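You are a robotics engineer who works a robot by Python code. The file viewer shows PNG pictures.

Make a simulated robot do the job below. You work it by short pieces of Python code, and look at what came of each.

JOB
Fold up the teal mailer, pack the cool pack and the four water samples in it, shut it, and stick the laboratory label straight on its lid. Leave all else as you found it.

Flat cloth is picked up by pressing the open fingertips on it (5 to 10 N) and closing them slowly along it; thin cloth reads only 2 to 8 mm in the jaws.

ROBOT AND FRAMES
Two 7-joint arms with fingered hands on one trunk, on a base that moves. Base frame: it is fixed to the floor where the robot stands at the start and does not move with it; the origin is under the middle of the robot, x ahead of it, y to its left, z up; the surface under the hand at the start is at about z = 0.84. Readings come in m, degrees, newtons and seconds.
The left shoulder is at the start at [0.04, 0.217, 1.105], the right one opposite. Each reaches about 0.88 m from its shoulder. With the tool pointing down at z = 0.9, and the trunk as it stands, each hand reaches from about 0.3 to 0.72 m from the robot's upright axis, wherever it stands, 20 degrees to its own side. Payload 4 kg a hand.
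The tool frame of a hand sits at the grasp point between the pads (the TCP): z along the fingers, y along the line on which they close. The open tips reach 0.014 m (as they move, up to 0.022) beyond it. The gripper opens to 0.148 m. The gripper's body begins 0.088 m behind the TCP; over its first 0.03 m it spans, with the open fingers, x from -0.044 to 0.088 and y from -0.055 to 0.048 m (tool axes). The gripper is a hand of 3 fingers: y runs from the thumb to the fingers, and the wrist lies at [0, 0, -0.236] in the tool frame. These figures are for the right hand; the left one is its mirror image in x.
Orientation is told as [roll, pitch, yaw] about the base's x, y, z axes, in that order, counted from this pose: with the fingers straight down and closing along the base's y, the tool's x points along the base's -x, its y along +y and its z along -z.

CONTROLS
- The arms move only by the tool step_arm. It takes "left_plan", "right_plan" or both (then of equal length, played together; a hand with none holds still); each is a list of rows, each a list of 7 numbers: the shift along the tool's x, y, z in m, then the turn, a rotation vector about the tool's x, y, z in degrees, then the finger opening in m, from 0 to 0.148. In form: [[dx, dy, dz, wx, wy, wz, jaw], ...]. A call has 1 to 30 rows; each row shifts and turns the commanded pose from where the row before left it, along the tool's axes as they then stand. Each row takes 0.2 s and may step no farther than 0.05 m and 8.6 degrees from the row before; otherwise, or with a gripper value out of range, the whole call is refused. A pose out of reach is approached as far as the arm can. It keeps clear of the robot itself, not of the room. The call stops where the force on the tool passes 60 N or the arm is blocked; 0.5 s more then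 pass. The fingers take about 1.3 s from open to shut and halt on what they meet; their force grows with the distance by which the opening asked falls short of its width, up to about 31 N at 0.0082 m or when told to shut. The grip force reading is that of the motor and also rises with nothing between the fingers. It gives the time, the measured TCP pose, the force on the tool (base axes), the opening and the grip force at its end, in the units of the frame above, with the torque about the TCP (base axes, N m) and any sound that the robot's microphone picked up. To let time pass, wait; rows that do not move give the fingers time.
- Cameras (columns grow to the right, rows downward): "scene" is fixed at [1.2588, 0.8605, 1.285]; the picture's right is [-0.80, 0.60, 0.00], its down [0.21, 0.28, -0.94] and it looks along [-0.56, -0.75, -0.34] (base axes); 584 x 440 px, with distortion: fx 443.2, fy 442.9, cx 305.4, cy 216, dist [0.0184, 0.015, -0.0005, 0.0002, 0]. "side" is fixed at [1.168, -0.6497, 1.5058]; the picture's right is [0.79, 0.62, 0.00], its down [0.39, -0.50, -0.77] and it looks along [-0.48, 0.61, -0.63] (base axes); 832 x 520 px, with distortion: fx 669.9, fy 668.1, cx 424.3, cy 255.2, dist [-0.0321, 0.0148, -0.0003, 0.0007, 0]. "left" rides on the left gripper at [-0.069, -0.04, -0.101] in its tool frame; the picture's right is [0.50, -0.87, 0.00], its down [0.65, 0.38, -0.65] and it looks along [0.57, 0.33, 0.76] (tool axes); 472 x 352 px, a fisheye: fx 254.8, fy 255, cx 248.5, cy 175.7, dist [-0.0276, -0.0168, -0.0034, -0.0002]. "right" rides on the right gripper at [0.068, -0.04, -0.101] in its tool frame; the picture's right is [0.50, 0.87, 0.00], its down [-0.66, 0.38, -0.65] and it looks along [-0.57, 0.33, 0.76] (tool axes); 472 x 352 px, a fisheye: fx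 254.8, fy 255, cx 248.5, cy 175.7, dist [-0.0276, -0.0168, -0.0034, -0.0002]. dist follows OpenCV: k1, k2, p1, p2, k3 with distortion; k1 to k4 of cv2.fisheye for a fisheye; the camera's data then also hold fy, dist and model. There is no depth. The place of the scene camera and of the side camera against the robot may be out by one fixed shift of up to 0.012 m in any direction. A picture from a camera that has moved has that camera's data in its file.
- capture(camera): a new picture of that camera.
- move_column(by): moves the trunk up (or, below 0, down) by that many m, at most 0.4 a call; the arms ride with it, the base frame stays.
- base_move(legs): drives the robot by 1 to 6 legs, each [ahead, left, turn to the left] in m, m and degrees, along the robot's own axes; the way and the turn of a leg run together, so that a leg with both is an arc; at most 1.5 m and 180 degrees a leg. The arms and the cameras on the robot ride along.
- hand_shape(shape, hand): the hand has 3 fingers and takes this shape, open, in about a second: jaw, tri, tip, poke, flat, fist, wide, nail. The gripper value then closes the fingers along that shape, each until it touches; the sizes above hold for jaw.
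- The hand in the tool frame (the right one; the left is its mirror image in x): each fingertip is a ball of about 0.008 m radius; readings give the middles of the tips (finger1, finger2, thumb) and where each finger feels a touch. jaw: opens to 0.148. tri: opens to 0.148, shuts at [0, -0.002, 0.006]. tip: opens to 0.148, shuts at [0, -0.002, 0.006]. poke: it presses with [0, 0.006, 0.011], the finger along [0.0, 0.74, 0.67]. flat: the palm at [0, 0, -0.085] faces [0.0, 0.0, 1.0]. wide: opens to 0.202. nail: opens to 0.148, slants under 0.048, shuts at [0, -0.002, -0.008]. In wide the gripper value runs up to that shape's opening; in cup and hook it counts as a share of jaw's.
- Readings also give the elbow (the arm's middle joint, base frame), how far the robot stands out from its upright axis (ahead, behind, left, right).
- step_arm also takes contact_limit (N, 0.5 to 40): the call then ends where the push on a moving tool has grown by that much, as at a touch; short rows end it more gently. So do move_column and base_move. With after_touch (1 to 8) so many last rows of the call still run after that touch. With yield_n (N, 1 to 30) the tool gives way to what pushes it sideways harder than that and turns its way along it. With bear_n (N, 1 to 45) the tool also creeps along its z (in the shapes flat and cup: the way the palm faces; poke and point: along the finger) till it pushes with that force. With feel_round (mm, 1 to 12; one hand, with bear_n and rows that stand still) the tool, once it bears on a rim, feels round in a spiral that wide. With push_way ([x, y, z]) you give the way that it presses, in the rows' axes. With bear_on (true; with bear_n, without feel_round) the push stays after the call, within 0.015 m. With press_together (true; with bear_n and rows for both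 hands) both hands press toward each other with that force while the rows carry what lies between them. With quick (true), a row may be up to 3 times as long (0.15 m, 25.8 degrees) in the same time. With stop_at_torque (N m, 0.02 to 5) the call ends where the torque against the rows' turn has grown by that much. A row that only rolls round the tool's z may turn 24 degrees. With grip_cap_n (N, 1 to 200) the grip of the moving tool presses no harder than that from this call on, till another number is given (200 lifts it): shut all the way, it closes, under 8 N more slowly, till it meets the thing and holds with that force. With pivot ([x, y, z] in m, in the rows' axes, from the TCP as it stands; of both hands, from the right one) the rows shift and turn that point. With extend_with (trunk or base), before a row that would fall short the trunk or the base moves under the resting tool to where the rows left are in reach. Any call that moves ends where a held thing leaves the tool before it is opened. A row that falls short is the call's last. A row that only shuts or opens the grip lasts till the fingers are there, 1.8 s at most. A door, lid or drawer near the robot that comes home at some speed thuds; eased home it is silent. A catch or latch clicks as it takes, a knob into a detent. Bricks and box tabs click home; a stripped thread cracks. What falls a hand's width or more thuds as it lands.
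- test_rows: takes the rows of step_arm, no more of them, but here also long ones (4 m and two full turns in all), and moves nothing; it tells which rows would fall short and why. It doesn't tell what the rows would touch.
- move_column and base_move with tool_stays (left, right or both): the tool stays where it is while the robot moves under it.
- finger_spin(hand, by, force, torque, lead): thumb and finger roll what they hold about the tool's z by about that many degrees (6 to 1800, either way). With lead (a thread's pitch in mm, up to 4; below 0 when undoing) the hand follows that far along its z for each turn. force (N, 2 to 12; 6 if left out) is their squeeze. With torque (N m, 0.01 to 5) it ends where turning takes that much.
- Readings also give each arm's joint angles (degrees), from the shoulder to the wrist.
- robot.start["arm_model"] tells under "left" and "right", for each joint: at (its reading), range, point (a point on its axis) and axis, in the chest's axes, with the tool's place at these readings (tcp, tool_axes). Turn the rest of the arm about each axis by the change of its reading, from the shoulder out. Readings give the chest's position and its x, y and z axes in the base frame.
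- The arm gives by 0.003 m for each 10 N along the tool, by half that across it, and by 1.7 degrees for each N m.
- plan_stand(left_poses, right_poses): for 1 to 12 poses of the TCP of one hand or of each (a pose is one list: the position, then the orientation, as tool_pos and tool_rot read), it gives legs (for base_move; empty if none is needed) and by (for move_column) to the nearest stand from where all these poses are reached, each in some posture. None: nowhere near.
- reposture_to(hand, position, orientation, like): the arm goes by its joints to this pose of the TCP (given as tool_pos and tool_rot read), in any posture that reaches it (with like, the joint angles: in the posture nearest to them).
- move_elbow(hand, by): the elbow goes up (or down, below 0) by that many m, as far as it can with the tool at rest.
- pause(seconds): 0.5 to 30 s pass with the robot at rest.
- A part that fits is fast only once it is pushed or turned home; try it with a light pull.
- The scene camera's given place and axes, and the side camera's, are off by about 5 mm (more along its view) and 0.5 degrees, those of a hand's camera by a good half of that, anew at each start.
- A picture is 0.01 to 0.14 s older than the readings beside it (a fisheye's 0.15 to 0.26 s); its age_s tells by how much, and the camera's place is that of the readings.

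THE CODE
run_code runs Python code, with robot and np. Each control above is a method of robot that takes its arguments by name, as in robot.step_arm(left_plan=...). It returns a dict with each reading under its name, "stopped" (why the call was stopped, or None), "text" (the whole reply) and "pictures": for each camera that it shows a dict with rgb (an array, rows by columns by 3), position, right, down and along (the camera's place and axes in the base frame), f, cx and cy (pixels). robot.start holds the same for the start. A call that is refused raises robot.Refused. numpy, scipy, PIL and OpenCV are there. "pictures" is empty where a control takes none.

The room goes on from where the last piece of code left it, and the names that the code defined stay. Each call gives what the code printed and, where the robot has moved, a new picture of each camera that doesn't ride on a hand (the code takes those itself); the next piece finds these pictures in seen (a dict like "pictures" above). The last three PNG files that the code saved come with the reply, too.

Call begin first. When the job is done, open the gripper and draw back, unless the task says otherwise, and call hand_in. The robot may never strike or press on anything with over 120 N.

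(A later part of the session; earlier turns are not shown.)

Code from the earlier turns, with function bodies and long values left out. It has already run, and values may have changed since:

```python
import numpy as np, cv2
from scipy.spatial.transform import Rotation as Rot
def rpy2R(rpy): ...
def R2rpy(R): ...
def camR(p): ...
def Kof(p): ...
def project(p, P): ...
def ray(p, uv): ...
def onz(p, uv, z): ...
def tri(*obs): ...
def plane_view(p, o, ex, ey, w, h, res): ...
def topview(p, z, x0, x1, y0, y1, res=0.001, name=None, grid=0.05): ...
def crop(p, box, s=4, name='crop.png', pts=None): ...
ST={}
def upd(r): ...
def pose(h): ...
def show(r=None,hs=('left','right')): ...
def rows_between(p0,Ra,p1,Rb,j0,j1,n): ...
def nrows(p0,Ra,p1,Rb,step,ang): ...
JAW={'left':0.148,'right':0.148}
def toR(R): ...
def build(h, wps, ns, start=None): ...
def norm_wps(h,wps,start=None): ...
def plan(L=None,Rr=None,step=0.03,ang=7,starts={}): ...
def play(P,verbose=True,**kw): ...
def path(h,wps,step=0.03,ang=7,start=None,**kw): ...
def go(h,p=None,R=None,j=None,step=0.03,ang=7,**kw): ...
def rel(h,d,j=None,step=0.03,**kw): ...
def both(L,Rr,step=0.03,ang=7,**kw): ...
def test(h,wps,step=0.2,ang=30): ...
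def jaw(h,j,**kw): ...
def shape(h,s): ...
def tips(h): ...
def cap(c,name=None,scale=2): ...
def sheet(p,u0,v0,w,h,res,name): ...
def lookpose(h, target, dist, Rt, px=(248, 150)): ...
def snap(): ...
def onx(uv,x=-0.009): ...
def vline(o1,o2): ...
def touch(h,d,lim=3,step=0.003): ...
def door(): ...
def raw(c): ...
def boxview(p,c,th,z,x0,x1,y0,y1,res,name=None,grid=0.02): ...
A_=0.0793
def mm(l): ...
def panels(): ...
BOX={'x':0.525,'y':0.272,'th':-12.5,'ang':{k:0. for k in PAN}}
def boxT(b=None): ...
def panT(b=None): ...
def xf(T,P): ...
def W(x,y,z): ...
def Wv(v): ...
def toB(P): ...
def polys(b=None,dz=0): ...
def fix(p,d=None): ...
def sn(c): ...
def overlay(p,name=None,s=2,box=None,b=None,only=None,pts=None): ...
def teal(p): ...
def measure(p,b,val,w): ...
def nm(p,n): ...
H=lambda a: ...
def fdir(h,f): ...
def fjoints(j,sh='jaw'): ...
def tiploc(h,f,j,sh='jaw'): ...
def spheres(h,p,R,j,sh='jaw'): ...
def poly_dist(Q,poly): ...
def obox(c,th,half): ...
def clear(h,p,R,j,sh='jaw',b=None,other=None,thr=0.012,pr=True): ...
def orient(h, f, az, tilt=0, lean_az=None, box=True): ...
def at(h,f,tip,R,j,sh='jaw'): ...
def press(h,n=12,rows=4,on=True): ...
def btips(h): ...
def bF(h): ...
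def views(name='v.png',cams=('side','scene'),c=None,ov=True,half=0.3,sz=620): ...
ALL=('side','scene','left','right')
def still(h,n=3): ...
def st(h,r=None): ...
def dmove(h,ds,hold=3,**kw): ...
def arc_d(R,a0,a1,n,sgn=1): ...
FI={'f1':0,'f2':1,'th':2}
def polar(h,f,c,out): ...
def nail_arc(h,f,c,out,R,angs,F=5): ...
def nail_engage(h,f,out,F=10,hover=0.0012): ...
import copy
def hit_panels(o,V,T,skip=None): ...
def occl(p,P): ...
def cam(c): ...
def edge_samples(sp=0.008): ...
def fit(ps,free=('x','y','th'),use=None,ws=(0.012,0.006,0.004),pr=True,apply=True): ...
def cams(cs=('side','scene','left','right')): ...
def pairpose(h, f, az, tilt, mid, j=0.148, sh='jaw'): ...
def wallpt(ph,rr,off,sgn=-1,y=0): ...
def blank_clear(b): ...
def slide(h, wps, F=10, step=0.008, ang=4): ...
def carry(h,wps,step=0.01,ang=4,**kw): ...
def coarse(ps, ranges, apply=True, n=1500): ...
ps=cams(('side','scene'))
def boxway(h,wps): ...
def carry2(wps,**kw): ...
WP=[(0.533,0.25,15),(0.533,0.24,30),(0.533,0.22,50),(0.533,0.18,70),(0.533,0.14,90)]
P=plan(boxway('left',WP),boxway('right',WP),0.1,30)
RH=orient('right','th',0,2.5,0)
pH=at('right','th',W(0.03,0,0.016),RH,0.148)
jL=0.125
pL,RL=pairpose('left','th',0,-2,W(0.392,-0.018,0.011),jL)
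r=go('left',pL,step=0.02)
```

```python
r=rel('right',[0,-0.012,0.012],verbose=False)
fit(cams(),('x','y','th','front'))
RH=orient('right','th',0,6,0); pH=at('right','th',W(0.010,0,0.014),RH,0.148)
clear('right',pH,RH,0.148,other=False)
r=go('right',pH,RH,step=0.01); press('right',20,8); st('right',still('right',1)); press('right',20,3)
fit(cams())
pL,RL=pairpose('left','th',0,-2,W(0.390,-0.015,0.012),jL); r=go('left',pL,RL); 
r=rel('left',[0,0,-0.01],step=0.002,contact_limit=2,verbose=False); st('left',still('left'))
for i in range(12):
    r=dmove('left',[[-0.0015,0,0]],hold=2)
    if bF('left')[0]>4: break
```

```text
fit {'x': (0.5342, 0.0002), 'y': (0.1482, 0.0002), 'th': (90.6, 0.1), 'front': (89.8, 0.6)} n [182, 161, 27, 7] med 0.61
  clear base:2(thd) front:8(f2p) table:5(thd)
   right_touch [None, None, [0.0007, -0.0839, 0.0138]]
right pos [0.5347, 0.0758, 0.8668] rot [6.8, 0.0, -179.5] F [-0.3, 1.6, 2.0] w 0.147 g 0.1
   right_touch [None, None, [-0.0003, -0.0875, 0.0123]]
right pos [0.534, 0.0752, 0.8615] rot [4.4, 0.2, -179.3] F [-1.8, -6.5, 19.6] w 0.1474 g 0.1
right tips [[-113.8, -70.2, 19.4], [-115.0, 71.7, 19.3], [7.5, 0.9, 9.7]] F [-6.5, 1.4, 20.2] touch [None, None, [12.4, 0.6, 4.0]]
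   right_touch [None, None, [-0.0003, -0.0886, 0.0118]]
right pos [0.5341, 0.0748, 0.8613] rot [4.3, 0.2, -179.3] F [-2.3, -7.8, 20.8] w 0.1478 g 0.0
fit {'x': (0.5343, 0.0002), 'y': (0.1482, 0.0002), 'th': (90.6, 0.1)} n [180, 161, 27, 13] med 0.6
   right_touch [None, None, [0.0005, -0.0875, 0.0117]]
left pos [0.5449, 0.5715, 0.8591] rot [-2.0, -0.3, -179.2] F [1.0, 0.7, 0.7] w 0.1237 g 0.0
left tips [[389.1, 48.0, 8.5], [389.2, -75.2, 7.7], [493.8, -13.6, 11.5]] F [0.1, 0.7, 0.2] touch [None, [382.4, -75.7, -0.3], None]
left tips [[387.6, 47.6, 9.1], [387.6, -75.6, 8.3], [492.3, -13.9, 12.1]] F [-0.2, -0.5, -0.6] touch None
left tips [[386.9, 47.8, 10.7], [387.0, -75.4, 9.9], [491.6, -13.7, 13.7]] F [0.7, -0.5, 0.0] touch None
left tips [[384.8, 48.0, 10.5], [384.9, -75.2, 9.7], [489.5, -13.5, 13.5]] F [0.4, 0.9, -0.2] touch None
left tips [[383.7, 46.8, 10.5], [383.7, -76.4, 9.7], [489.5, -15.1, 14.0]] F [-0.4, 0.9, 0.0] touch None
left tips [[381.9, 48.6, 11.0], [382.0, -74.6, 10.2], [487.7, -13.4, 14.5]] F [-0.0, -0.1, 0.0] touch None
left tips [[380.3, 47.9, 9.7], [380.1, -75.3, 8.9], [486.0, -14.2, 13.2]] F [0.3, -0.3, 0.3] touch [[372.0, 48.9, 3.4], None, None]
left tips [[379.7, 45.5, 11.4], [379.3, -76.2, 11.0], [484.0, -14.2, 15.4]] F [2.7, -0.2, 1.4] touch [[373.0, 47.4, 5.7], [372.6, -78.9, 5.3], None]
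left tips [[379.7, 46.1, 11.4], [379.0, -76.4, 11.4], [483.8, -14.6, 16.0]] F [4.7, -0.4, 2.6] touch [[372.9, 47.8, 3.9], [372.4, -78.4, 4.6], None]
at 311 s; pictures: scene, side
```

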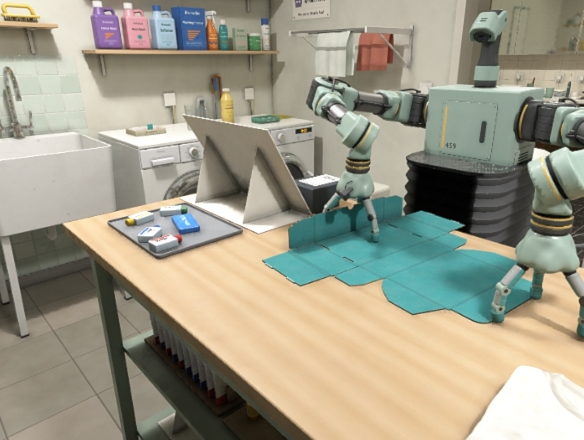

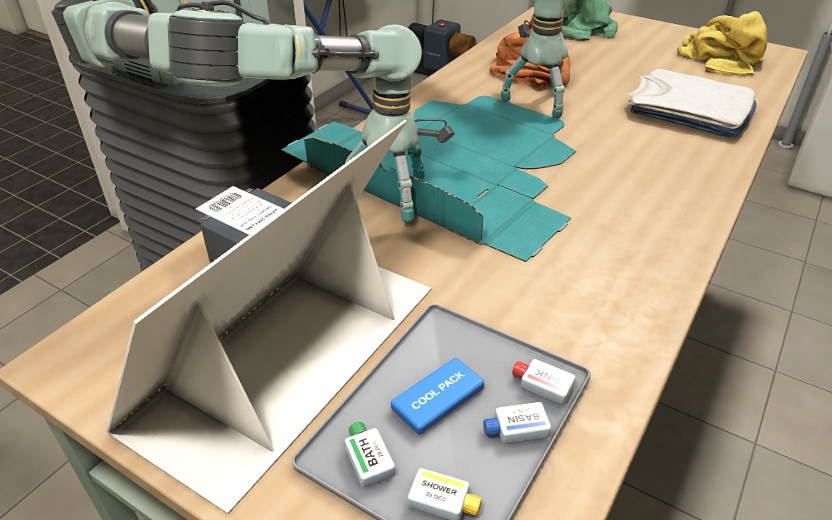

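```python
dmove('left',[[0.006,0,0],[0,0,-0.0035]])
for i in range(8):
    r=dmove('left',[[-0.0015,0,0]],hold=2)
    if bF('left')[0]>4: break
ok=nail_arc('left','f2',[A_,0,0.0015],[1,0,0],0.3,[0,1.5,4,7],F=4)
views(half=0.4,cams=ALL,c=W(0.2,0,0.05))
```

```text
left tips [[380.5, 49.0, 8.9], [379.7, -74.4, 9.4], [487.5, -13.3, 13.2]] F [1.4, -0.3, 4.0] touch [[374.0, 50.6, 4.4], [375.9, -76.2, 1.9], None]
left tips [[381.3, 46.4, 8.2], [379.7, -76.8, 8.4], [486.6, -16.1, 11.9]] F [-0.1, 0.7, 5.9] touch [[374.2, 49.7, 3.9], [375.0, -78.5, 0.0], None]
left tips [[380.1, 47.4, 9.3], [380.4, -75.3, 9.4], [484.6, -15.1, 12.9]] F [2.5, 1.4, 4.8] touch [[372.8, 48.9, 3.5], [373.7, -77.0, 1.4], None]
left tips [[380.3, 47.0, 9.3], [380.2, -76.4, 8.7], [484.4, -14.9, 13.1]] F [4.1, 1.1, 5.6] touch [[373.3, 49.2, 2.8], [373.1, -78.1, 1.9], None]
left tips [[381.1, 45.5, 12.2], [379.8, -74.6, 10.5], [485.7, -15.2, 16.2]] F [2.4, 0.3, -0.8] touch [[374.3, 47.7, 4.4], [373.7, -76.7, 4.9], None]
    polar [0.3006 1.7069]
left tips [[371.4, 44.9, 27.3], [371.3, -77.5, 26.3], [477.1, -16.2, 30.5]] F [0.5, -1.6, -1.2] touch None
    polar [0.2931 4.8517]
at 318 s; pictures: scene, side, v.png
```

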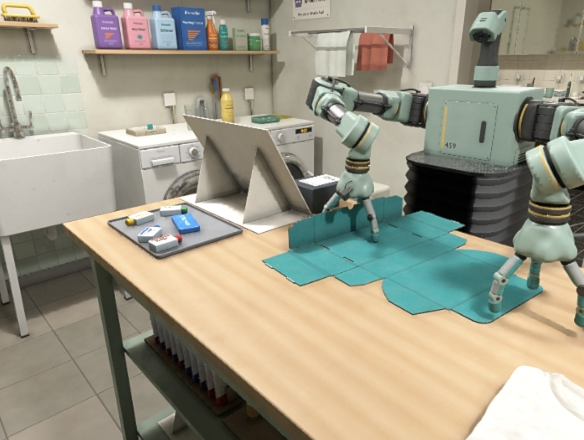

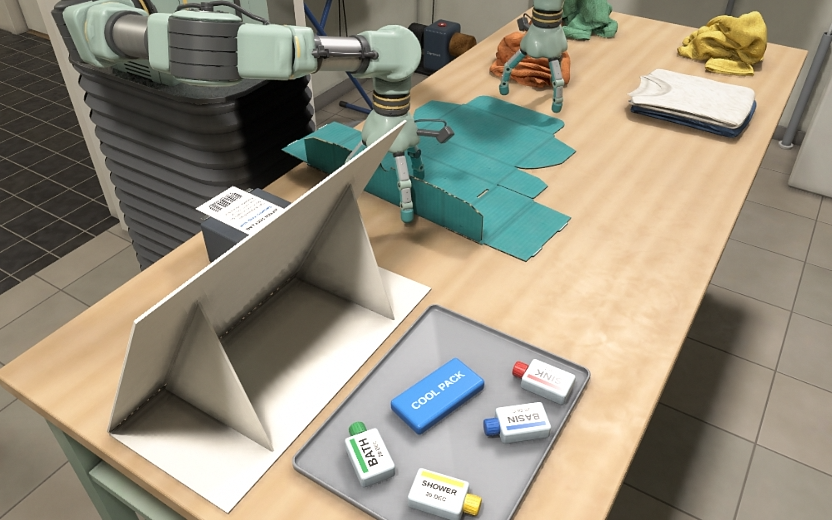

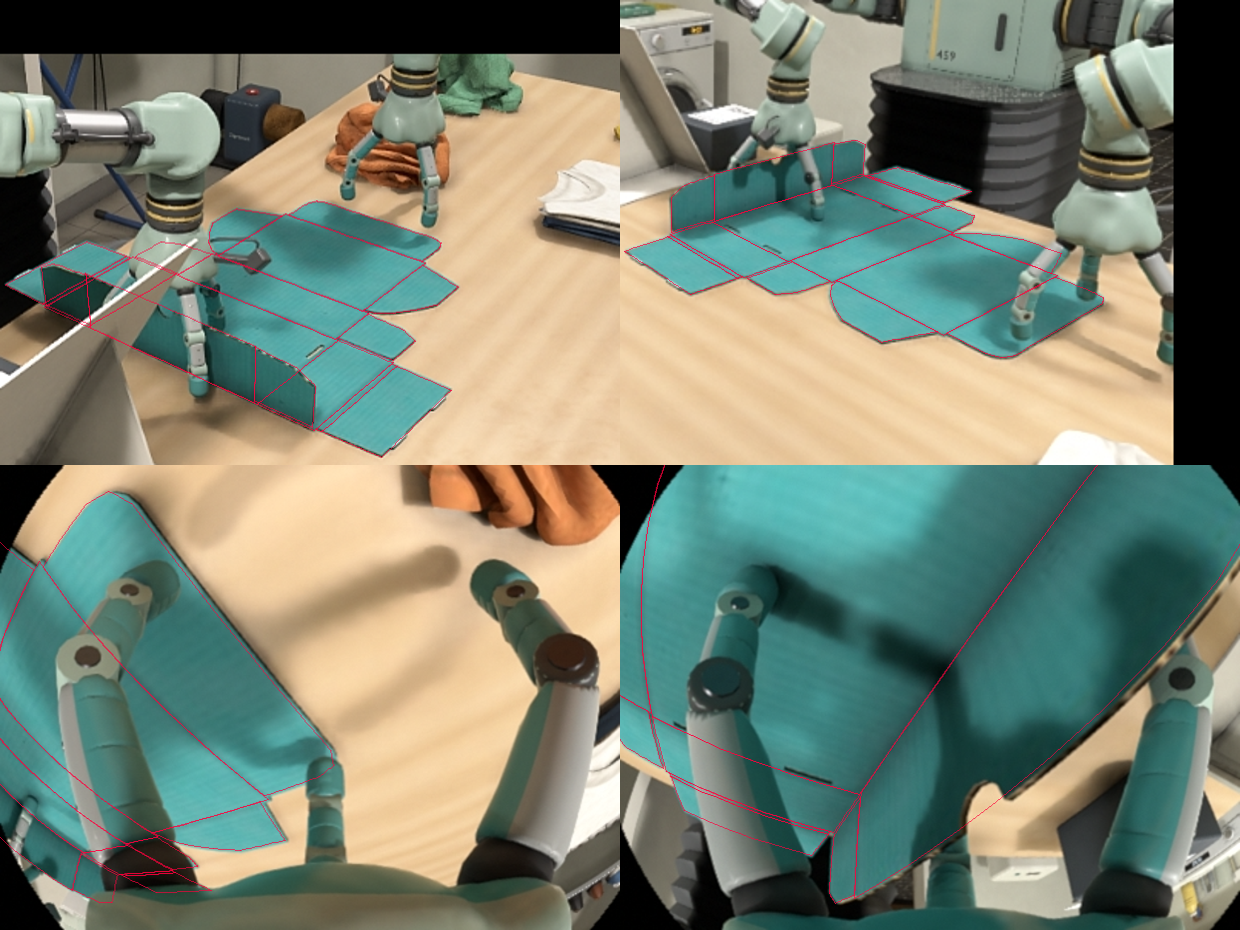

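```python
jL=0.12
RL=orient('left','th',0,4); pL=at('left','th',W(0.388,0,0.014),RL,jL); clear('left',pL,RL,jL)
r=path('left',[(pose('left')[0]+[0,0,0.015],),(pL+[0,0,0.02],RL,jL),(pL,)],step=0.015); still('left')
r=rel('left',[0,0,-0.01],step=0.002,contact_limit=2,verbose=False); st('left',still('left'))
def slide_in(h,f,out,F=4,zt=0.008,n=14):
    out=np.array(out,float)
    for i in range(n):
        z=toB(tips(h))[FI[f]][2]
        r=dmove(h,[-out*0.0015+[0,0,np.clip((zt-z)*0.4,-0.0005,0.0005)*(abs(np.dot(bF(h),out))<1.5)]],hold=2)
        if np.dot(bF(h),out)>F: return True
slide_in('left','th',[1,0,0],4)
dmove('left',[[-0.0003,0,0.002]]*5)
dmove('left',[[-0.0003,0,0.002]]*5)
crop(cam('left'),(200,30,470,230),3,'a.png')
```

```text
clear lid:9(f1d) tuck:10(thd) table:5(thd)
   right_touch [None, None, [-0.0009, -0.0872, 0.0117]]
left pos [0.5299, 0.469, 0.8666] rot [4.2, 0.2, -179.4] F [0.9, 0.1, 0.9] w 0.1202 g 0.0
left tips [[286.2, 60.8, 16.4], [286.2, -57.5, 16.3], [388.4, 2.1, 8.0]] F [0.4, -0.1, -0.3] touch None
left tips [[284.9, 60.9, 15.8], [284.8, -57.4, 15.7], [387.0, 2.2, 7.5]] F [-0.8, 0.2, 0.7] touch [None, None, [391.9, 2.6, 0.1]]
left tips [[283.7, 59.1, 16.1], [283.7, -59.2, 16.0], [385.9, 0.4, 7.7]] F [-0.4, -0.4, -0.2] touch None
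left tips [[283.2, 59.4, 16.3], [283.2, -58.9, 16.2], [385.4, 0.7, 7.9]] F [-0.1, 0.5, 0.2] touch None
left tips [[281.8, 59.7, 16.1], [281.8, -58.6, 16.0], [384.0, 0.9, 7.7]] F [-0.1, -0.4, -0.3] touch None
left tips [[279.9, 61.4, 18.4], [279.8, -56.9, 18.3], [382.0, 2.7, 10.0]] F [-0.4, 0.4, -0.6] touch None
left tips [[278.0, 60.5, 16.2], [278.0, -57.8, 16.1], [380.2, 1.8, 7.8]] F [0.1, -0.6, -0.2] touch [None, None, [385.4, 2.7, 0.5]]
left tips [[276.8, 59.6, 16.5], [276.8, -58.7, 16.4], [379.0, 0.9, 8.1]] F [0.9, -0.9, 0.1] touch [None, None, [374.0, 0.8, 3.7]]
left tips [[275.3, 59.7, 16.0], [275.5, -58.6, 15.9], [377.6, 1.1, 7.6]] F [0.3, 0.2, -0.2] touch [None, None, [373.6, 0.8, 4.0]]
left tips [[273.7, 60.1, 17.6], [273.8, -58.2, 17.3], [377.9, 1.7, 9.5]] F [1.6, -0.3, 1.8] touch [None, None, [374.3, 2.1, 4.9]]
left tips [[271.5, 60.7, 17.3], [271.4, -57.6, 17.0], [373.1, 1.2, 9.5]] F [1.2, -0.2, 3.4] touch [None, None, [372.7, 2.2, 4.3]]
left tips [[269.9, 60.3, 16.4], [269.8, -58.0, 16.1], [371.5, 0.8, 8.8]] F [2.4, -0.0, 3.5] touch [None, None, [372.3, 1.0, 3.2]]
left tips [[268.6, 59.6, 17.5], [268.5, -58.7, 17.2], [370.2, 0.1, 9.9]] F [1.4, -0.7, 3.8] touch [None, None, [370.6, 0.7, 3.8]]
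left tips [[267.4, 59.5, 16.2], [267.5, -58.8, 15.9], [370.3, 1.0, 9.3]] F [1.6, 0.3, 4.1] touch [None, None, [369.8, 0.9, 2.9]]
left tips [[265.2, 60.2, 15.9], [265.4, -58.1, 15.6], [369.3, 2.0, 8.9]] F [2.2, -0.9, 4.1] touch [None, None, [370.7, 2.5, 2.9]]
left tips [[264.7, 58.4, 24.6], [264.9, -59.9, 24.5], [367.2, -0.1, 17.2]] F [3.8, -0.4, -0.1] touch [None, None, [372.2, 1.5, 10.2]]
left tips [[265.8, 59.8, 35.1], [265.9, -58.5, 34.6], [368.2, 1.4, 27.9]] F [6.7, -0.1, -0.1] touch [None, None, [373.2, 2.8, 20.4]]
at 339 s; pictures: scene, side, a.png
```

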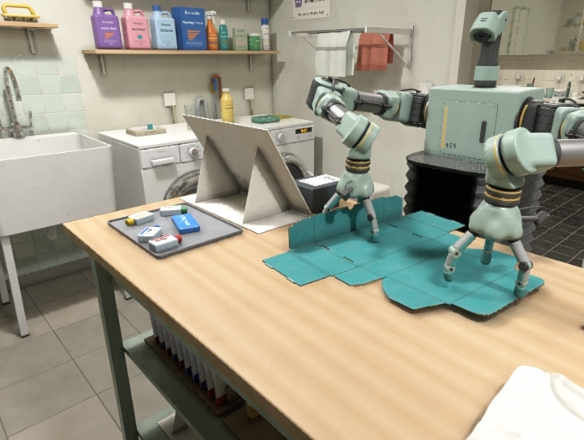

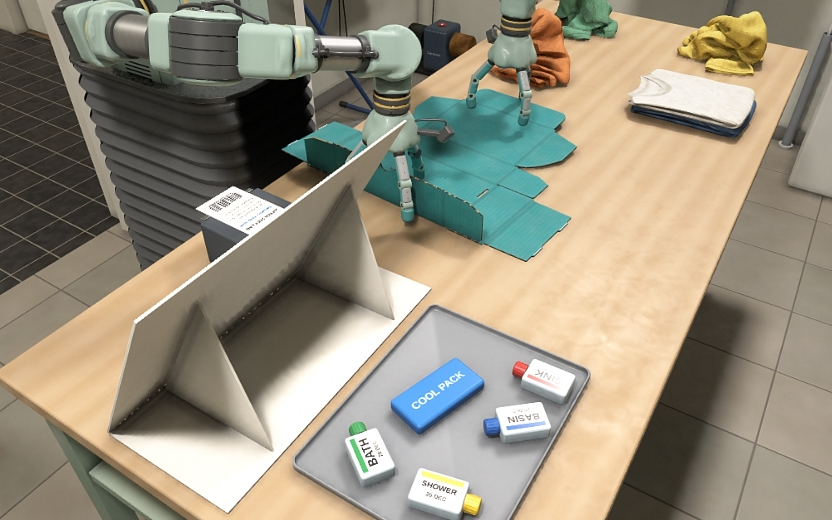

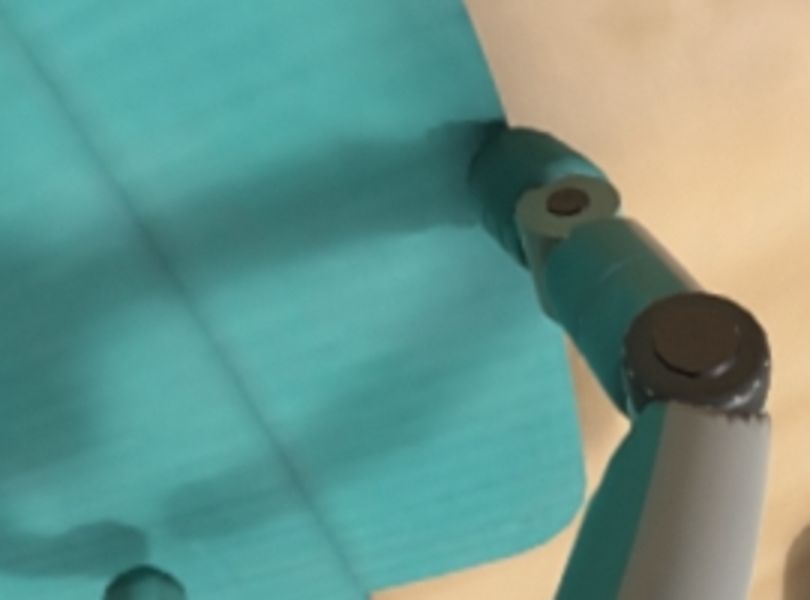

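```python
def hook_arc(h,f,c,out,steps,F=4,j=None,ds=0.006):
    # steps: (d_angle about crease, d_tilt outward)
    out=np.array(out,float); c=np.array(c,float); up=np.array([0,0,1.]); axb=np.cross(out,up); axw=Wv(axb)
    for da,dt in steps:
        p,R=pose(h); loc=np.array(ST[h+'_fingertips'][FI[f]])+fdir(h,f)*0.004+[0,0,0.005]; q=toB(p+R@loc)[0]; cc=c+axb*((q-c)@axb)
        n=max(2,int(np.linalg.norm(q-cc)*np.radians(abs(da))/ds),int(abs(dt)/2.5)); rows=[]; pp,RR=p,R
        for t in np.linspace(0,1,n+1)[1:]:
            q1=W(*(cc+Rot.from_rotvec(axb*np.radians(da*t)).apply(q-cc))); R1=Rot.from_rotvec(-axw*np.radians(dt*t)).as_matrix()@R; p1=q1-R1@loc
            rows+=rows_between(pp,RR,p1,R1,JAW[h],JAW[h],1); pp,RR=p1,R1
        rad=Rot.from_rotvec(axb*np.radians(da/2)).apply(q-cc); Rm=Rot.from_rotvec(-axw*np.radians(dt/2)).as_matrix()@R; way=Rm.T@Wv(-rad/np.linalg.norm(rad))
        r=upd(robot.step_arm(**{h+'_plan':rows+[[0,0,0,0,0,0,JAW[h]]]*2},bear_n=F,push_way=[float(x) for x in way])); st(h,r)
        print('    polar',np.round(polar(h,f,c,out),3))
        if r['stopped'] or not r.get(h+'_touch') or r[h+'_touch'][FI[f]] is None: return False
    return True
ok=hook_arc('left','th',[A_,0,0.0015],[1,0,0],[(2,12),(3,12),(5,10),(8,0),(8,0)],F=5)
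print(ok,door())
views(half=0.4,cams=ALL,c=W(0.2,0,0.05),ov=False)
```

```text
left tips [[270.0, 58.7, 65.6], [270.5, -59.6, 65.3], [369.8, 0.1, 39.2]] F [9.5, 0.4, 0.7] touch [None, None, [372.2, 4.1, 29.9]]
    polar [0.293 7.403]
left tips [[276.4, 60.8, 102.0], [275.8, -57.5, 101.8], [367.7, 1.8, 54.8]] F [8.1, 0.4, 0.9] touch [None, None, [369.5, 2.8, 45.9]]
    polar [ 0.293 10.473]
left tips [[283.6, 60.5, 142.8], [283.7, -57.8, 142.8], [365.0, 2.2, 81.0]] F [8.1, -0.6, 2.0] touch [None, None, [364.4, 4.0, 72.8]]
    polar [ 0.297 15.552]
left tips [[270.5, 59.7, 182.7], [270.7, -58.6, 182.7], [351.1, 1.1, 119.4]] F [3.0, -0.4, 1.0] touch [None, None, [350.3, 4.0, 110.1]]
    polar [ 0.296 23.447]
left tips [[239.6, 59.8, 214.7], [239.7, -58.5, 214.8], [320.6, 1.1, 151.1]] F [0.8, -0.2, -0.1] touch None
    polar [ 0.284 31.794]
False 0.131
at 348 s; pictures: scene, side, v.png
```

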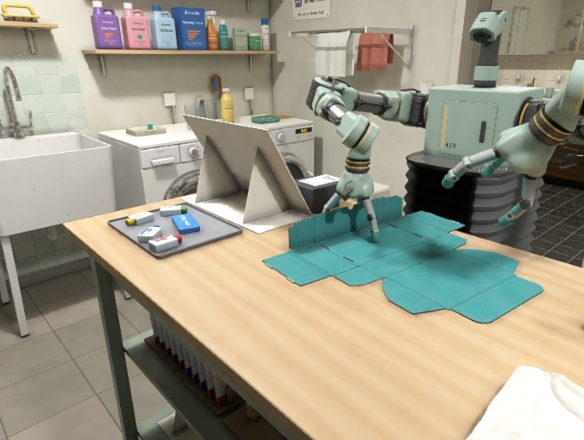

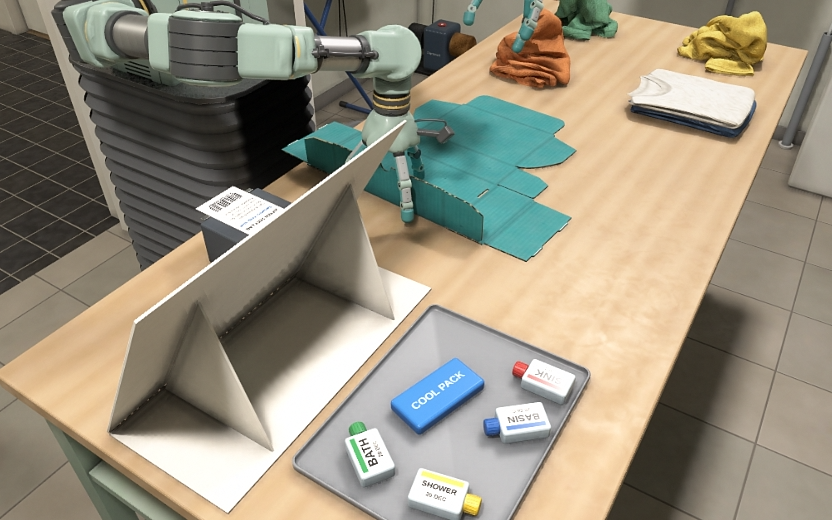

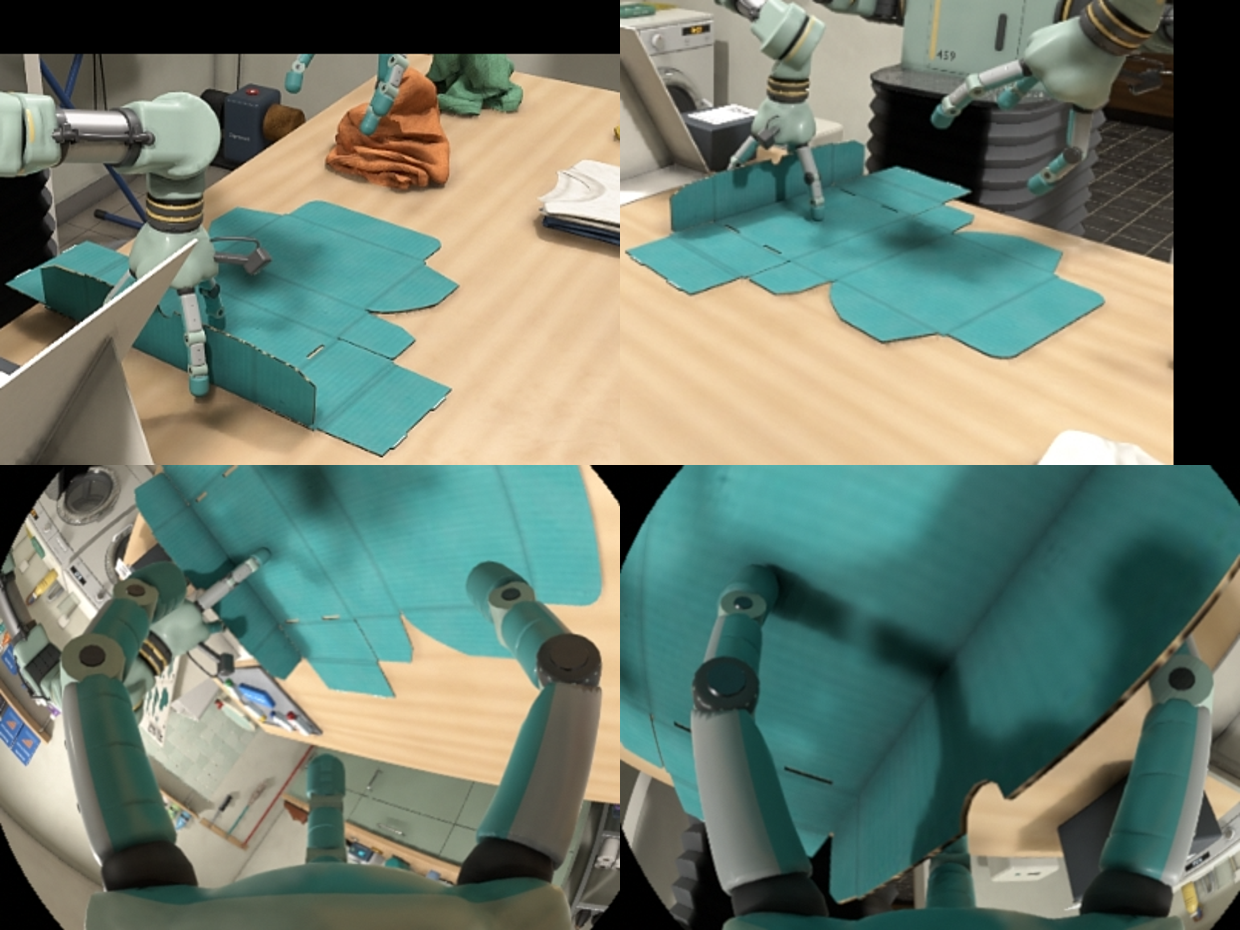

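```python
r=rel('right',[0,0,0.09],verbose=False)
fit(cams(),('x','y','th','front','back','lid','tuck'))
for k in('back','lid','tuck'): BOX['ang'][k]=0
shape('left','nail'); jL=0.04
RL=orient('left','th',0,5.5); pL=at('left','th',W(0.388,0.0,0.014),RL,jL,'nail')
RH=orient('right','th',0,4,0); pH=at('right','th',W(0.262,0.0,0.014),RH,0.148)
clear('right',pH,RH,0.148,other=(pL,RL,jL,'nail')); test('right',[(pH+[0,0,0.09],RH),(pH,RH)])
r=path('left',[(pL+[0,0,0.08],RL,jL),(pL,)]); still('left')
r=path('right',[(pH+[0,0,0.09],RH),(pH,RH)]); press('right',28,8); st('right',still('right',1)); press('right',28,3)
def wedge(h,f,out,F=10,dn=3):
    out=np.array(out,float)
    r=rel(h,[0,0,-0.02],step=0.002,contact_limit=2,verbose=False)
    way=[float(x) for x in pose(h)[1].T@[0,0,-1.]]
    dmove(h,[],hold=4,bear_n=dn,push_way=way)
    for i in range(14):
        r=dmove(h,[-out*0.002],hold=2,bear_n=dn,push_way=way)
        if np.dot(bF(h),out)>F: return True
wedge('left','th',[1,0,0])
crop(cam('left'),(200,30,470,230),3,'a.png')
```

```text
fit {'x': (0.5341, 0.0002), 'y': (0.1487, 0.0001), 'th': (90.7, 0.0), 'front': (88.7, 0.2), 'back': (0.8, 0.3), 'lid': (-1.0, 0.5), 'tuck': (0.3, 0.6)} n [190, 198, 97, 46] med 0.64
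  clear back:11(f1d) lid:2(thd) table:5(thd)
right test: right hand would fall short: row 2, 3 (row 2: joint 2 at its end (1 is at the shoulder); short by 0.041 m and 0.0 degrees; no clear posture reaches the last pose from here; it does with the base 0.1 m ahead and 0.0 to the left; it does with the tool turned by [11.0, -10.0, 1.0] degrees about the base axes; with extend_with the robot looks for a place from which the rows are in reach)
right fingertips at the last pose, as now bent (base frame): [[0.603, 0.289, 0.861], [0.461, 0.287, 0.861], [0.53, 0.411, 0.853]]
left pos [0.5295, 0.5091, 0.8493] rot [5.4, 0.0, -179.7] F [0.5, -0.4, 1.0] w 0.0398 g 0.0
right pos [0.531, 0.29, 0.9531] rot [4.3, 0.3, -179.1] F [-0.1, 0.5, 0.1] w 0.1475 g 0.1
right pos [0.5323, 0.285, 0.9044] rot [4.3, 0.1, -179.2] F [-0.1, 0.6, 0.2] w 0.1475 g 0.0
right tips [[95.6, -71.1, 62.4], [94.3, 70.8, 62.1], [217.9, -0.1, 53.7]] F [-0.3, 0.7, 0.2] touch None
right pos [0.5311, 0.2847, 0.8858] rot [4.4, 0.3, -179.2] F [0.6, -0.4, 0.3] w 0.1475 g 0.2
left tips [[345.2, 26.0, 14.1], [344.6, -23.1, 13.0], [387.7, 0.7, 10.1]] F [0.2, -0.4, 3.0] touch [[351.3, 23.6, 3.7], [351.5, -22.5, 4.1], [387.3, 0.8, 1.4]]
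left tips [[344.5, 24.7, 12.6], [344.1, -23.6, 12.9], [386.8, 0.7, 8.5]] F [0.7, -0.5, 3.4] touch [[350.1, 23.3, 4.0], None, [386.8, 0.6, 0.4]]
left tips [[341.9, 26.0, 11.7], [342.5, -23.2, 12.1], [384.2, 2.1, 7.6]] F [0.1, 0.7, 1.9] touch [[346.8, 24.3, 3.0], [347.6, -21.6, 3.3], [382.8, 2.3, 0.1]]
left tips [[340.1, 24.6, 11.7], [339.3, -23.7, 11.3], [382.4, 0.6, 7.6]] F [1.4, -0.1, 2.7] touch [None, None, [381.6, -0.6, 0.9]]
left tips [[339.8, 25.2, 10.9], [339.1, -23.1, 10.2], [382.2, 1.2, 6.9]] F [1.5, 0.4, 3.5] touch [[346.6, 24.0, 2.8], None, [380.3, 1.2, 0.3]]
left tips [[336.1, 24.7, 12.6], [335.3, -23.6, 11.9], [378.4, 0.7, 8.5]] F [0.0, 0.2, 3.3] touch [[341.5, 22.3, 3.9], None, [377.3, 0.9, 1.0]]
left tips [[335.1, 24.8, 12.2], [334.3, -23.5, 11.6], [377.4, 0.7, 8.1]] F [1.2, -0.7, 3.5] touch [None, None, [374.6, 0.7, 1.4]]
left tips [[332.7, 25.7, 12.0], [331.9, -22.6, 11.4], [375.0, 1.7, 7.9]] F [2.5, -1.3, 4.5] touch [None, None, [372.4, 0.9, 0.2]]
left tips [[329.2, 25.6, 11.6], [328.2, -22.7, 11.0], [371.4, 1.4, 7.5]] F [-0.2, 0.1, 2.1] touch [None, None, [370.3, 1.3, 0.1]]
left tips [[328.6, 26.0, 11.7], [327.8, -22.3, 11.2], [371.6, 2.3, 7.7]] F [1.2, -0.2, 3.0] touch [None, None, [370.1, 2.2, 1.0]]
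left tips [[325.8, 26.2, 12.2], [325.0, -22.1, 11.7], [366.8, 1.2, 8.5]] F [1.1, 0.2, 2.1] touch [None, None, [366.0, 1.2, 1.9]]
left tips [[323.7, 26.5, 13.3], [322.9, -21.8, 12.6], [365.6, 2.2, 9.0]] F [1.5, 0.2, 3.0] touch [None, None, [364.2, 2.3, 2.2]]
left tips [[323.1, 26.4, 12.3], [322.3, -21.9, 11.6], [365.0, 2.1, 8.0]] F [1.2, 0.1, 3.5] touch [None, None, [363.6, 2.2, 0.7]]
left tips [[320.7, 25.5, 12.2], [319.9, -22.7, 11.5], [362.6, 1.2, 7.9]] F [0.5, -0.7, 3.3] touch [None, [326.2, -21.8, 3.4], [362.1, 1.4, 1.9]]
left tips [[317.8, 25.3, 12.7], [317.0, -23.0, 12.0], [359.6, 0.9, 8.4]] F [1.6, -0.3, 2.8] touch [None, None, [358.6, 0.9, 2.1]]
at 376 s; pictures: scene, side, a.png
```

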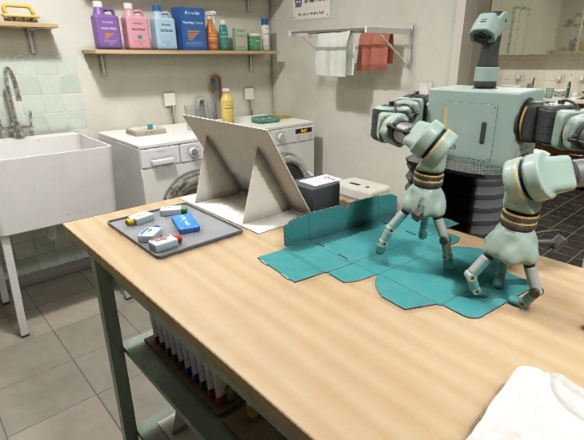

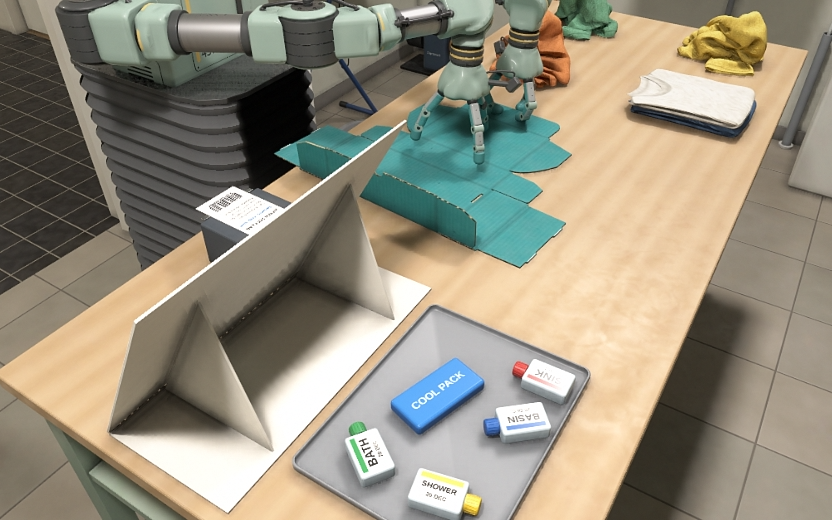

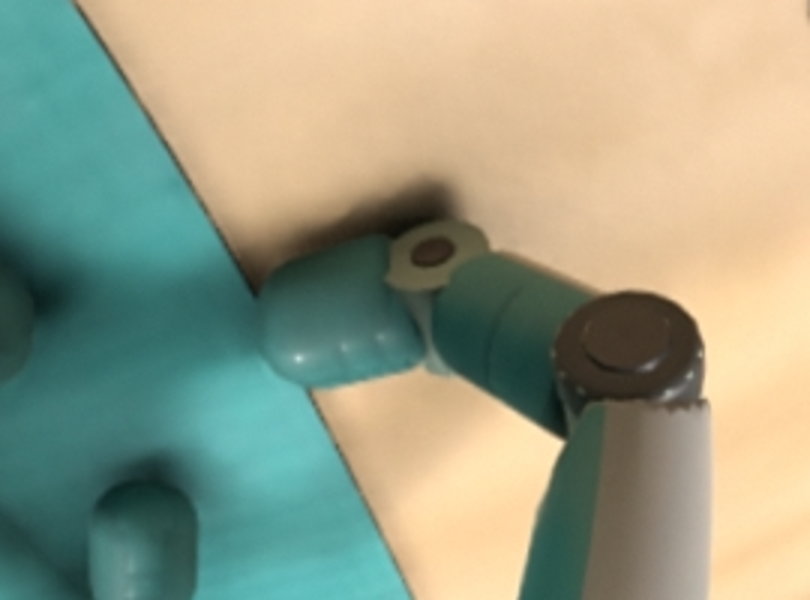

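```python
def arrive(h,p,tol=0.006):
    e=np.linalg.norm(pose(h)[0]-np.array(p))
    if e>tol: raise RuntimeError('%s hand is %.3f m off its target'%(h,e))
def hold(h,n):
    r=upd(robot.step_arm(**{h+'_plan':[[0,0,0,0,0,0,JAW[h]]]*8},bear_n=n,bear_on=True)); st(h,r)
    if ST[h+'_contact_force'][2]<0.6*n:
        r=upd(robot.step_arm(**{h+'_plan':[[0,0,0,0,0,0,JAW[h]]]*8},bear_n=n,bear_on=True)); st(h,r)
        if ST[h+'_contact_force'][2]<0.6*n: raise RuntimeError('hold failed')
r=rel('right',[0,-0.04,0.02],verbose=False)
dmove('left',[[-0.004,0,0.0001]]*8); dmove('left',[[0.005,0,0.002]]*3)
BOX['y']-=0.05; ps=cams(('side','scene')); coarse(ps,{'x':.015,'y':.015,'th':5}); fit(cams())
pL=at('left','th',W(0.386,0.0,0.014),orient('left','th',0,5.5),jL,'nail'); RL=orient('left','th',0,5.5)
RH=orient('right','th',0,4,0); pH=at('right','th',W(0.25,0.0,0.015),RH,0.148)
clear('right',pH,RH,0.148,other=(pL,RL,jL,'nail'))
go('left',pL,RL); go('right',pH,RH); arrive('right',pH); hold('right',28)
```

```text
left tips [[285.7, 26.1, 11.2], [284.8, -22.2, 10.6], [327.5, 1.8, 6.7]] F [0.6, 0.9, 1.0] touch [None, [291.5, -21.3, 3.2], [324.9, 1.7, 1.1]]
left tips [[301.0, 25.3, 17.8], [300.1, -23.0, 17.2], [342.8, 1.0, 13.3]] F [0.6, -0.2, 0.6] touch None
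coarse {'x': 0.534, 'y': 0.099, 'th': 90.641}
fit {'x': (0.5352, 0.0002), 'y': (0.0966, 0.0002), 'th': (90.7, 0.0)} n [183, 154, 32, 32] med 0.59
  clear back:12(f1d) lid:3(thd) table:6(thd)
left pos [0.5295, 0.4542, 0.8485] rot [5.5, -0.1, -179.2] F [0.3, -0.1, -0.5] w 0.04 g 0.1
right pos [0.5319, 0.2641, 0.8654] rot [4.1, -0.2, -179.3] F [0.4, 0.5, -0.2] w 0.1475 g 0.0
right tips [[127.5, -71.8, 10.0], [125.7, 70.0, 10.3], [250.8, -0.1, 8.6]] F [-8.7, 2.9, 26.6] touch [[127.1, -72.3, 3.7], [125.4, 70.6, 4.4], [255.5, -0.1, 4.1]]
at 386 s; pictures: scene, side
```

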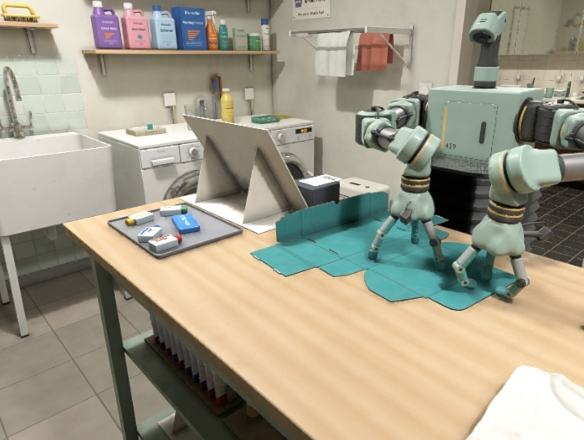

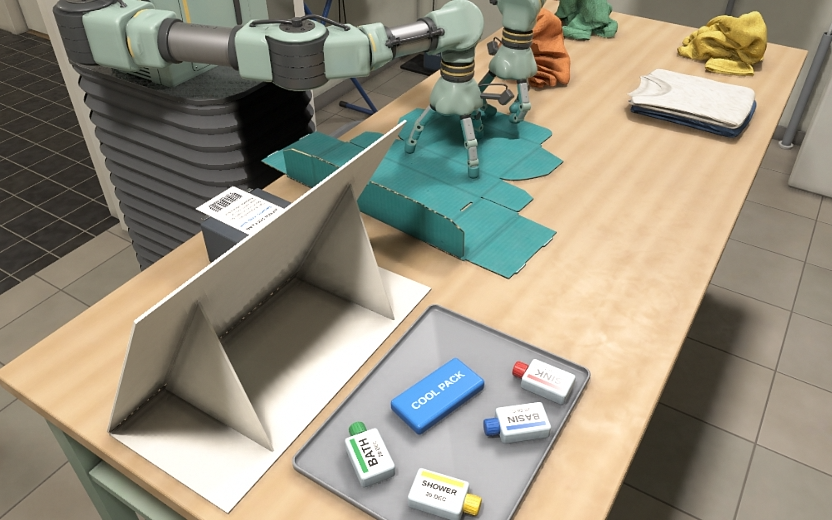

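```python
fit(cams(('side','scene')))
ok=wedge('left','th',[1,0,0],F=10)
print(ok)
if ok: ok=nail_arc('left','th',[0.306,0,0.0015],[1,0,0],0.0675,[0,7,15,23,31,40,50,60],F=13)
BOX['ang']['tuck']=50 if ok else 4
fit(cams(),('x','y','th','tuck'))
views(half=0.3,cams=ALL,c=W(0.25,0,0.05))
```

```text
fit {'x': (0.5353, 0.0002), 'y': (0.0969, 0.0002), 'th': (90.7, 0.1)} n [180, 148] med 0.49
left tips [[343.2, 26.1, 11.2], [342.8, -22.2, 10.7], [385.2, 2.1, 7.0]] F [0.5, -0.1, 3.2] touch [None, [348.6, -20.7, 2.2], [384.7, 2.4, 0.0]]
left tips [[341.0, 25.2, 11.4], [340.6, -23.1, 10.9], [383.0, 1.2, 7.2]] F [1.4, -1.0, 2.5] touch [None, None, [382.6, 1.2, 0.2]]
left tips [[340.5, 25.3, 14.8], [340.1, -23.0, 14.3], [382.5, 1.3, 10.6]] F [1.9, -0.2, 4.7] touch [None, None, [383.5, 1.3, 2.4]]
left tips [[337.2, 24.3, 12.8], [336.8, -24.0, 12.3], [379.2, 0.4, 8.6]] F [2.9, 1.0, 3.3] touch [None, [343.3, -22.4, 5.0], [377.7, -0.4, 2.1]]
left tips [[336.5, 25.8, 12.3], [336.2, -22.5, 11.8], [378.6, 1.9, 8.1]] F [3.2, -1.5, 3.4] touch [None, None, [375.8, 2.0, 1.4]]
left tips [[336.8, 25.6, 12.8], [336.5, -22.7, 12.4], [379.9, 1.5, 9.1]] F [6.1, -1.3, 3.3] touch [None, None, [374.6, 3.0, 2.2]]
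left tips [[336.7, 25.5, 13.2], [336.6, -22.8, 12.6], [379.9, 1.3, 8.3]] F [10.0, -0.5, 3.1] touch [None, None, [374.9, 2.2, 2.7]]
left tips [[336.5, 25.3, 13.3], [336.4, -23.0, 12.7], [379.7, 1.3, 8.4]] F [13.6, 1.1, 2.4] touch [None, None, [374.3, 3.2, 3.1]]
True
left tips [[336.4, 25.9, 19.9], [336.3, -22.4, 19.3], [379.6, 1.9, 15.0]] F [13.4, -0.7, -1.0] touch [None, None, [374.0, 3.3, 9.1]]
    polar [ 0.0748 10.3949]
left tips [[335.3, 25.2, 28.4], [335.2, -23.1, 27.8], [377.9, 1.1, 25.2]] F [13.9, -0.3, -0.2] touch [None, None, [371.6, 4.0, 17.8]]
    polar [ 0.0757 18.208 ]
left tips [[331.2, 25.6, 38.8], [331.1, -22.7, 38.4], [371.9, 1.7, 35.7]] F [14.7, -1.5, 1.7] touch [None, None, [367.3, 4.3, 28.8]]
    polar [ 0.0743 27.4405]
left tips [[327.0, 24.8, 48.9], [326.9, -23.5, 48.5], [368.0, 1.0, 46.3]] F [12.8, 0.9, 4.0] touch [None, None, [363.1, 3.0, 38.5]]
    polar [ 0.0765 35.8305]
left tips [[320.5, 25.0, 57.3], [320.4, -23.3, 56.9], [363.2, 1.3, 54.2]] F [10.2, -1.3, 4.9] touch [None, None, [357.4, 2.5, 46.5]]
    polar [ 0.0778 42.6763]
left tips [[309.1, 24.9, 67.0], [309.0, -23.4, 66.5], [349.0, 1.2, 64.3]] F [9.3, 2.3, 8.6] touch [None, None, [343.8, 4.3, 58.6]]
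    polar [ 0.0761 55.6092]
left tips [[297.9, 25.1, 73.4], [297.8, -23.3, 73.0], [339.3, 1.4, 70.8]] F [7.2, 0.5, 7.0] touch [None, None, [334.4, 2.9, 63.1]]
    polar [ 0.0769 64.2981]
fit {'x': (0.5355, 0.0002), 'y': (0.0966, 0.0001), 'th': (90.7, 0.0), 'tuck': (66.9, 1.0)} n [177, 147, 47, 11] med 0.51
at 406 s; pictures: scene, side, v.png
```

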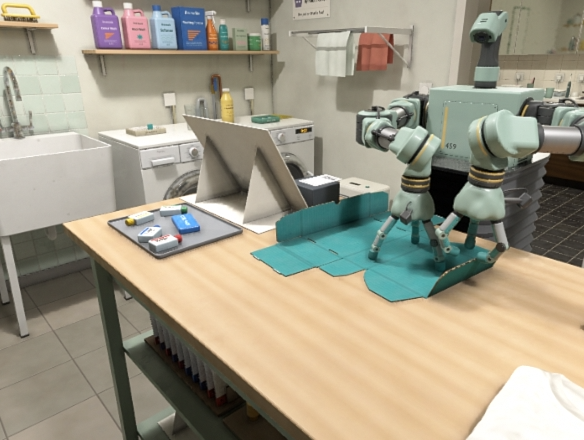

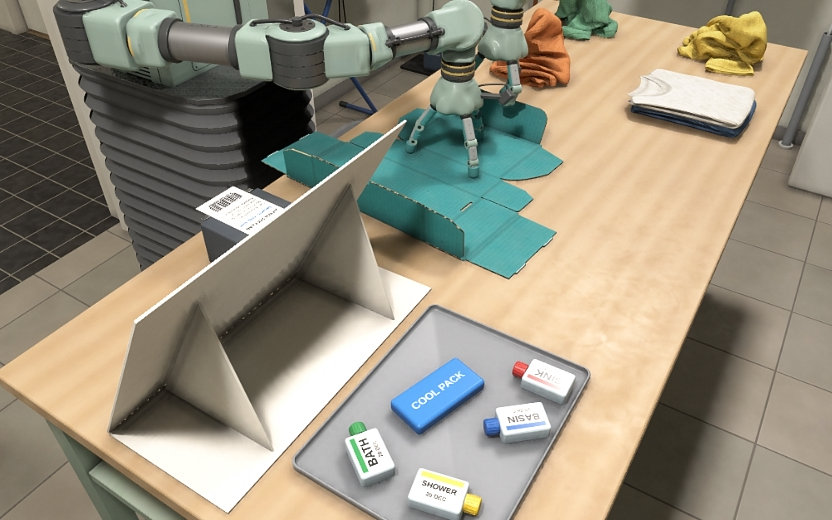

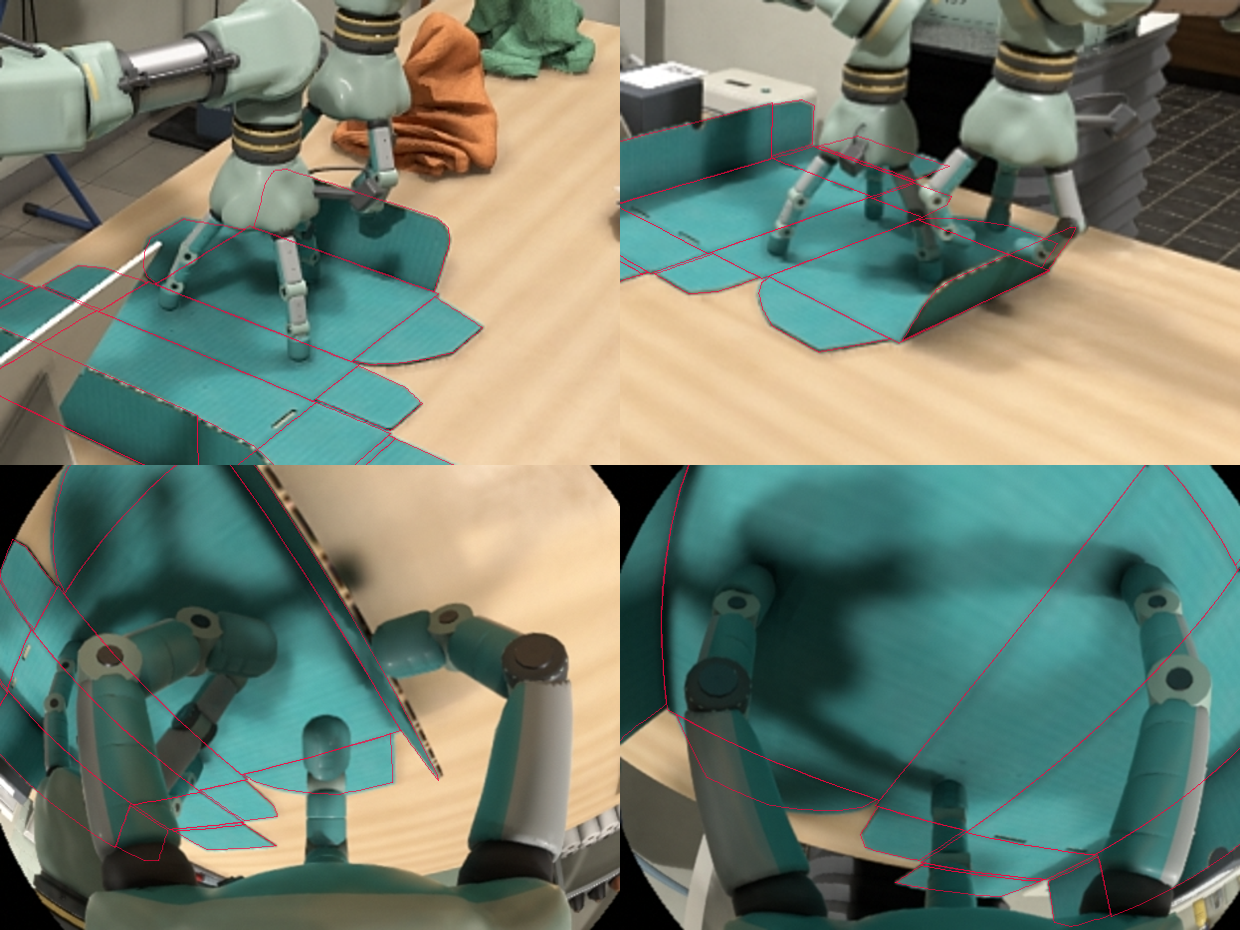

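```python
dmove('left',[[0.005,0,0.0005]]*3+[[0.005,0,0.001]]*4+[[0.004,0,0.008]]*3)
shape('left','jaw')
r=rel('right',[0,0,0.09],verbose=False)
BOX['ang']['tuck']=38; fit(cams(),('x','y','th','tuck','front'))
RH=orient('right','th',0,6,0); pH=at('right','th',W(0.0,0,0.014),RH,0.148)
clear('right',pH,RH,0.148,thr=0.04)
path('right',[(pH+[0,0,0.09],RH),(pH,RH)]); arrive('right',pH); hold('right',18)
views(half=0.3,cams=ALL,c=W(0.2,0,0.05))
```

```text
left tips [[343.6, 23.7, 97.6], [343.2, -24.6, 96.9], [386.8, -0.5, 93.5]] F [-0.2, 0.3, -0.8] touch None
fit {'x': (0.5357, 0.0002), 'y': (0.0963, 0.0002), 'th': (90.9, 0.0), 'tuck': (37.1, 0.3), 'front': (91.2, 0.4)} n [187, 168, 79, 45] med 0.57
  clear base:2(thd) front:19(f2p) table:5(thd)
right pos [0.5367, 0.0147, 0.8687] rot [5.7, 0.1, -179.2] F [-0.4, -0.3, 0.4] w 0.1472 g 0.0
right tips [[-124.3, -71.7, 16.4], [-125.5, 70.2, 15.8], [-1.0, -0.5, 10.6]] F [-4.1, 1.4, 17.5] touch [None, None, [4.6, 1.7, 4.5]]
at 418 s; pictures: scene, side, v.png
```

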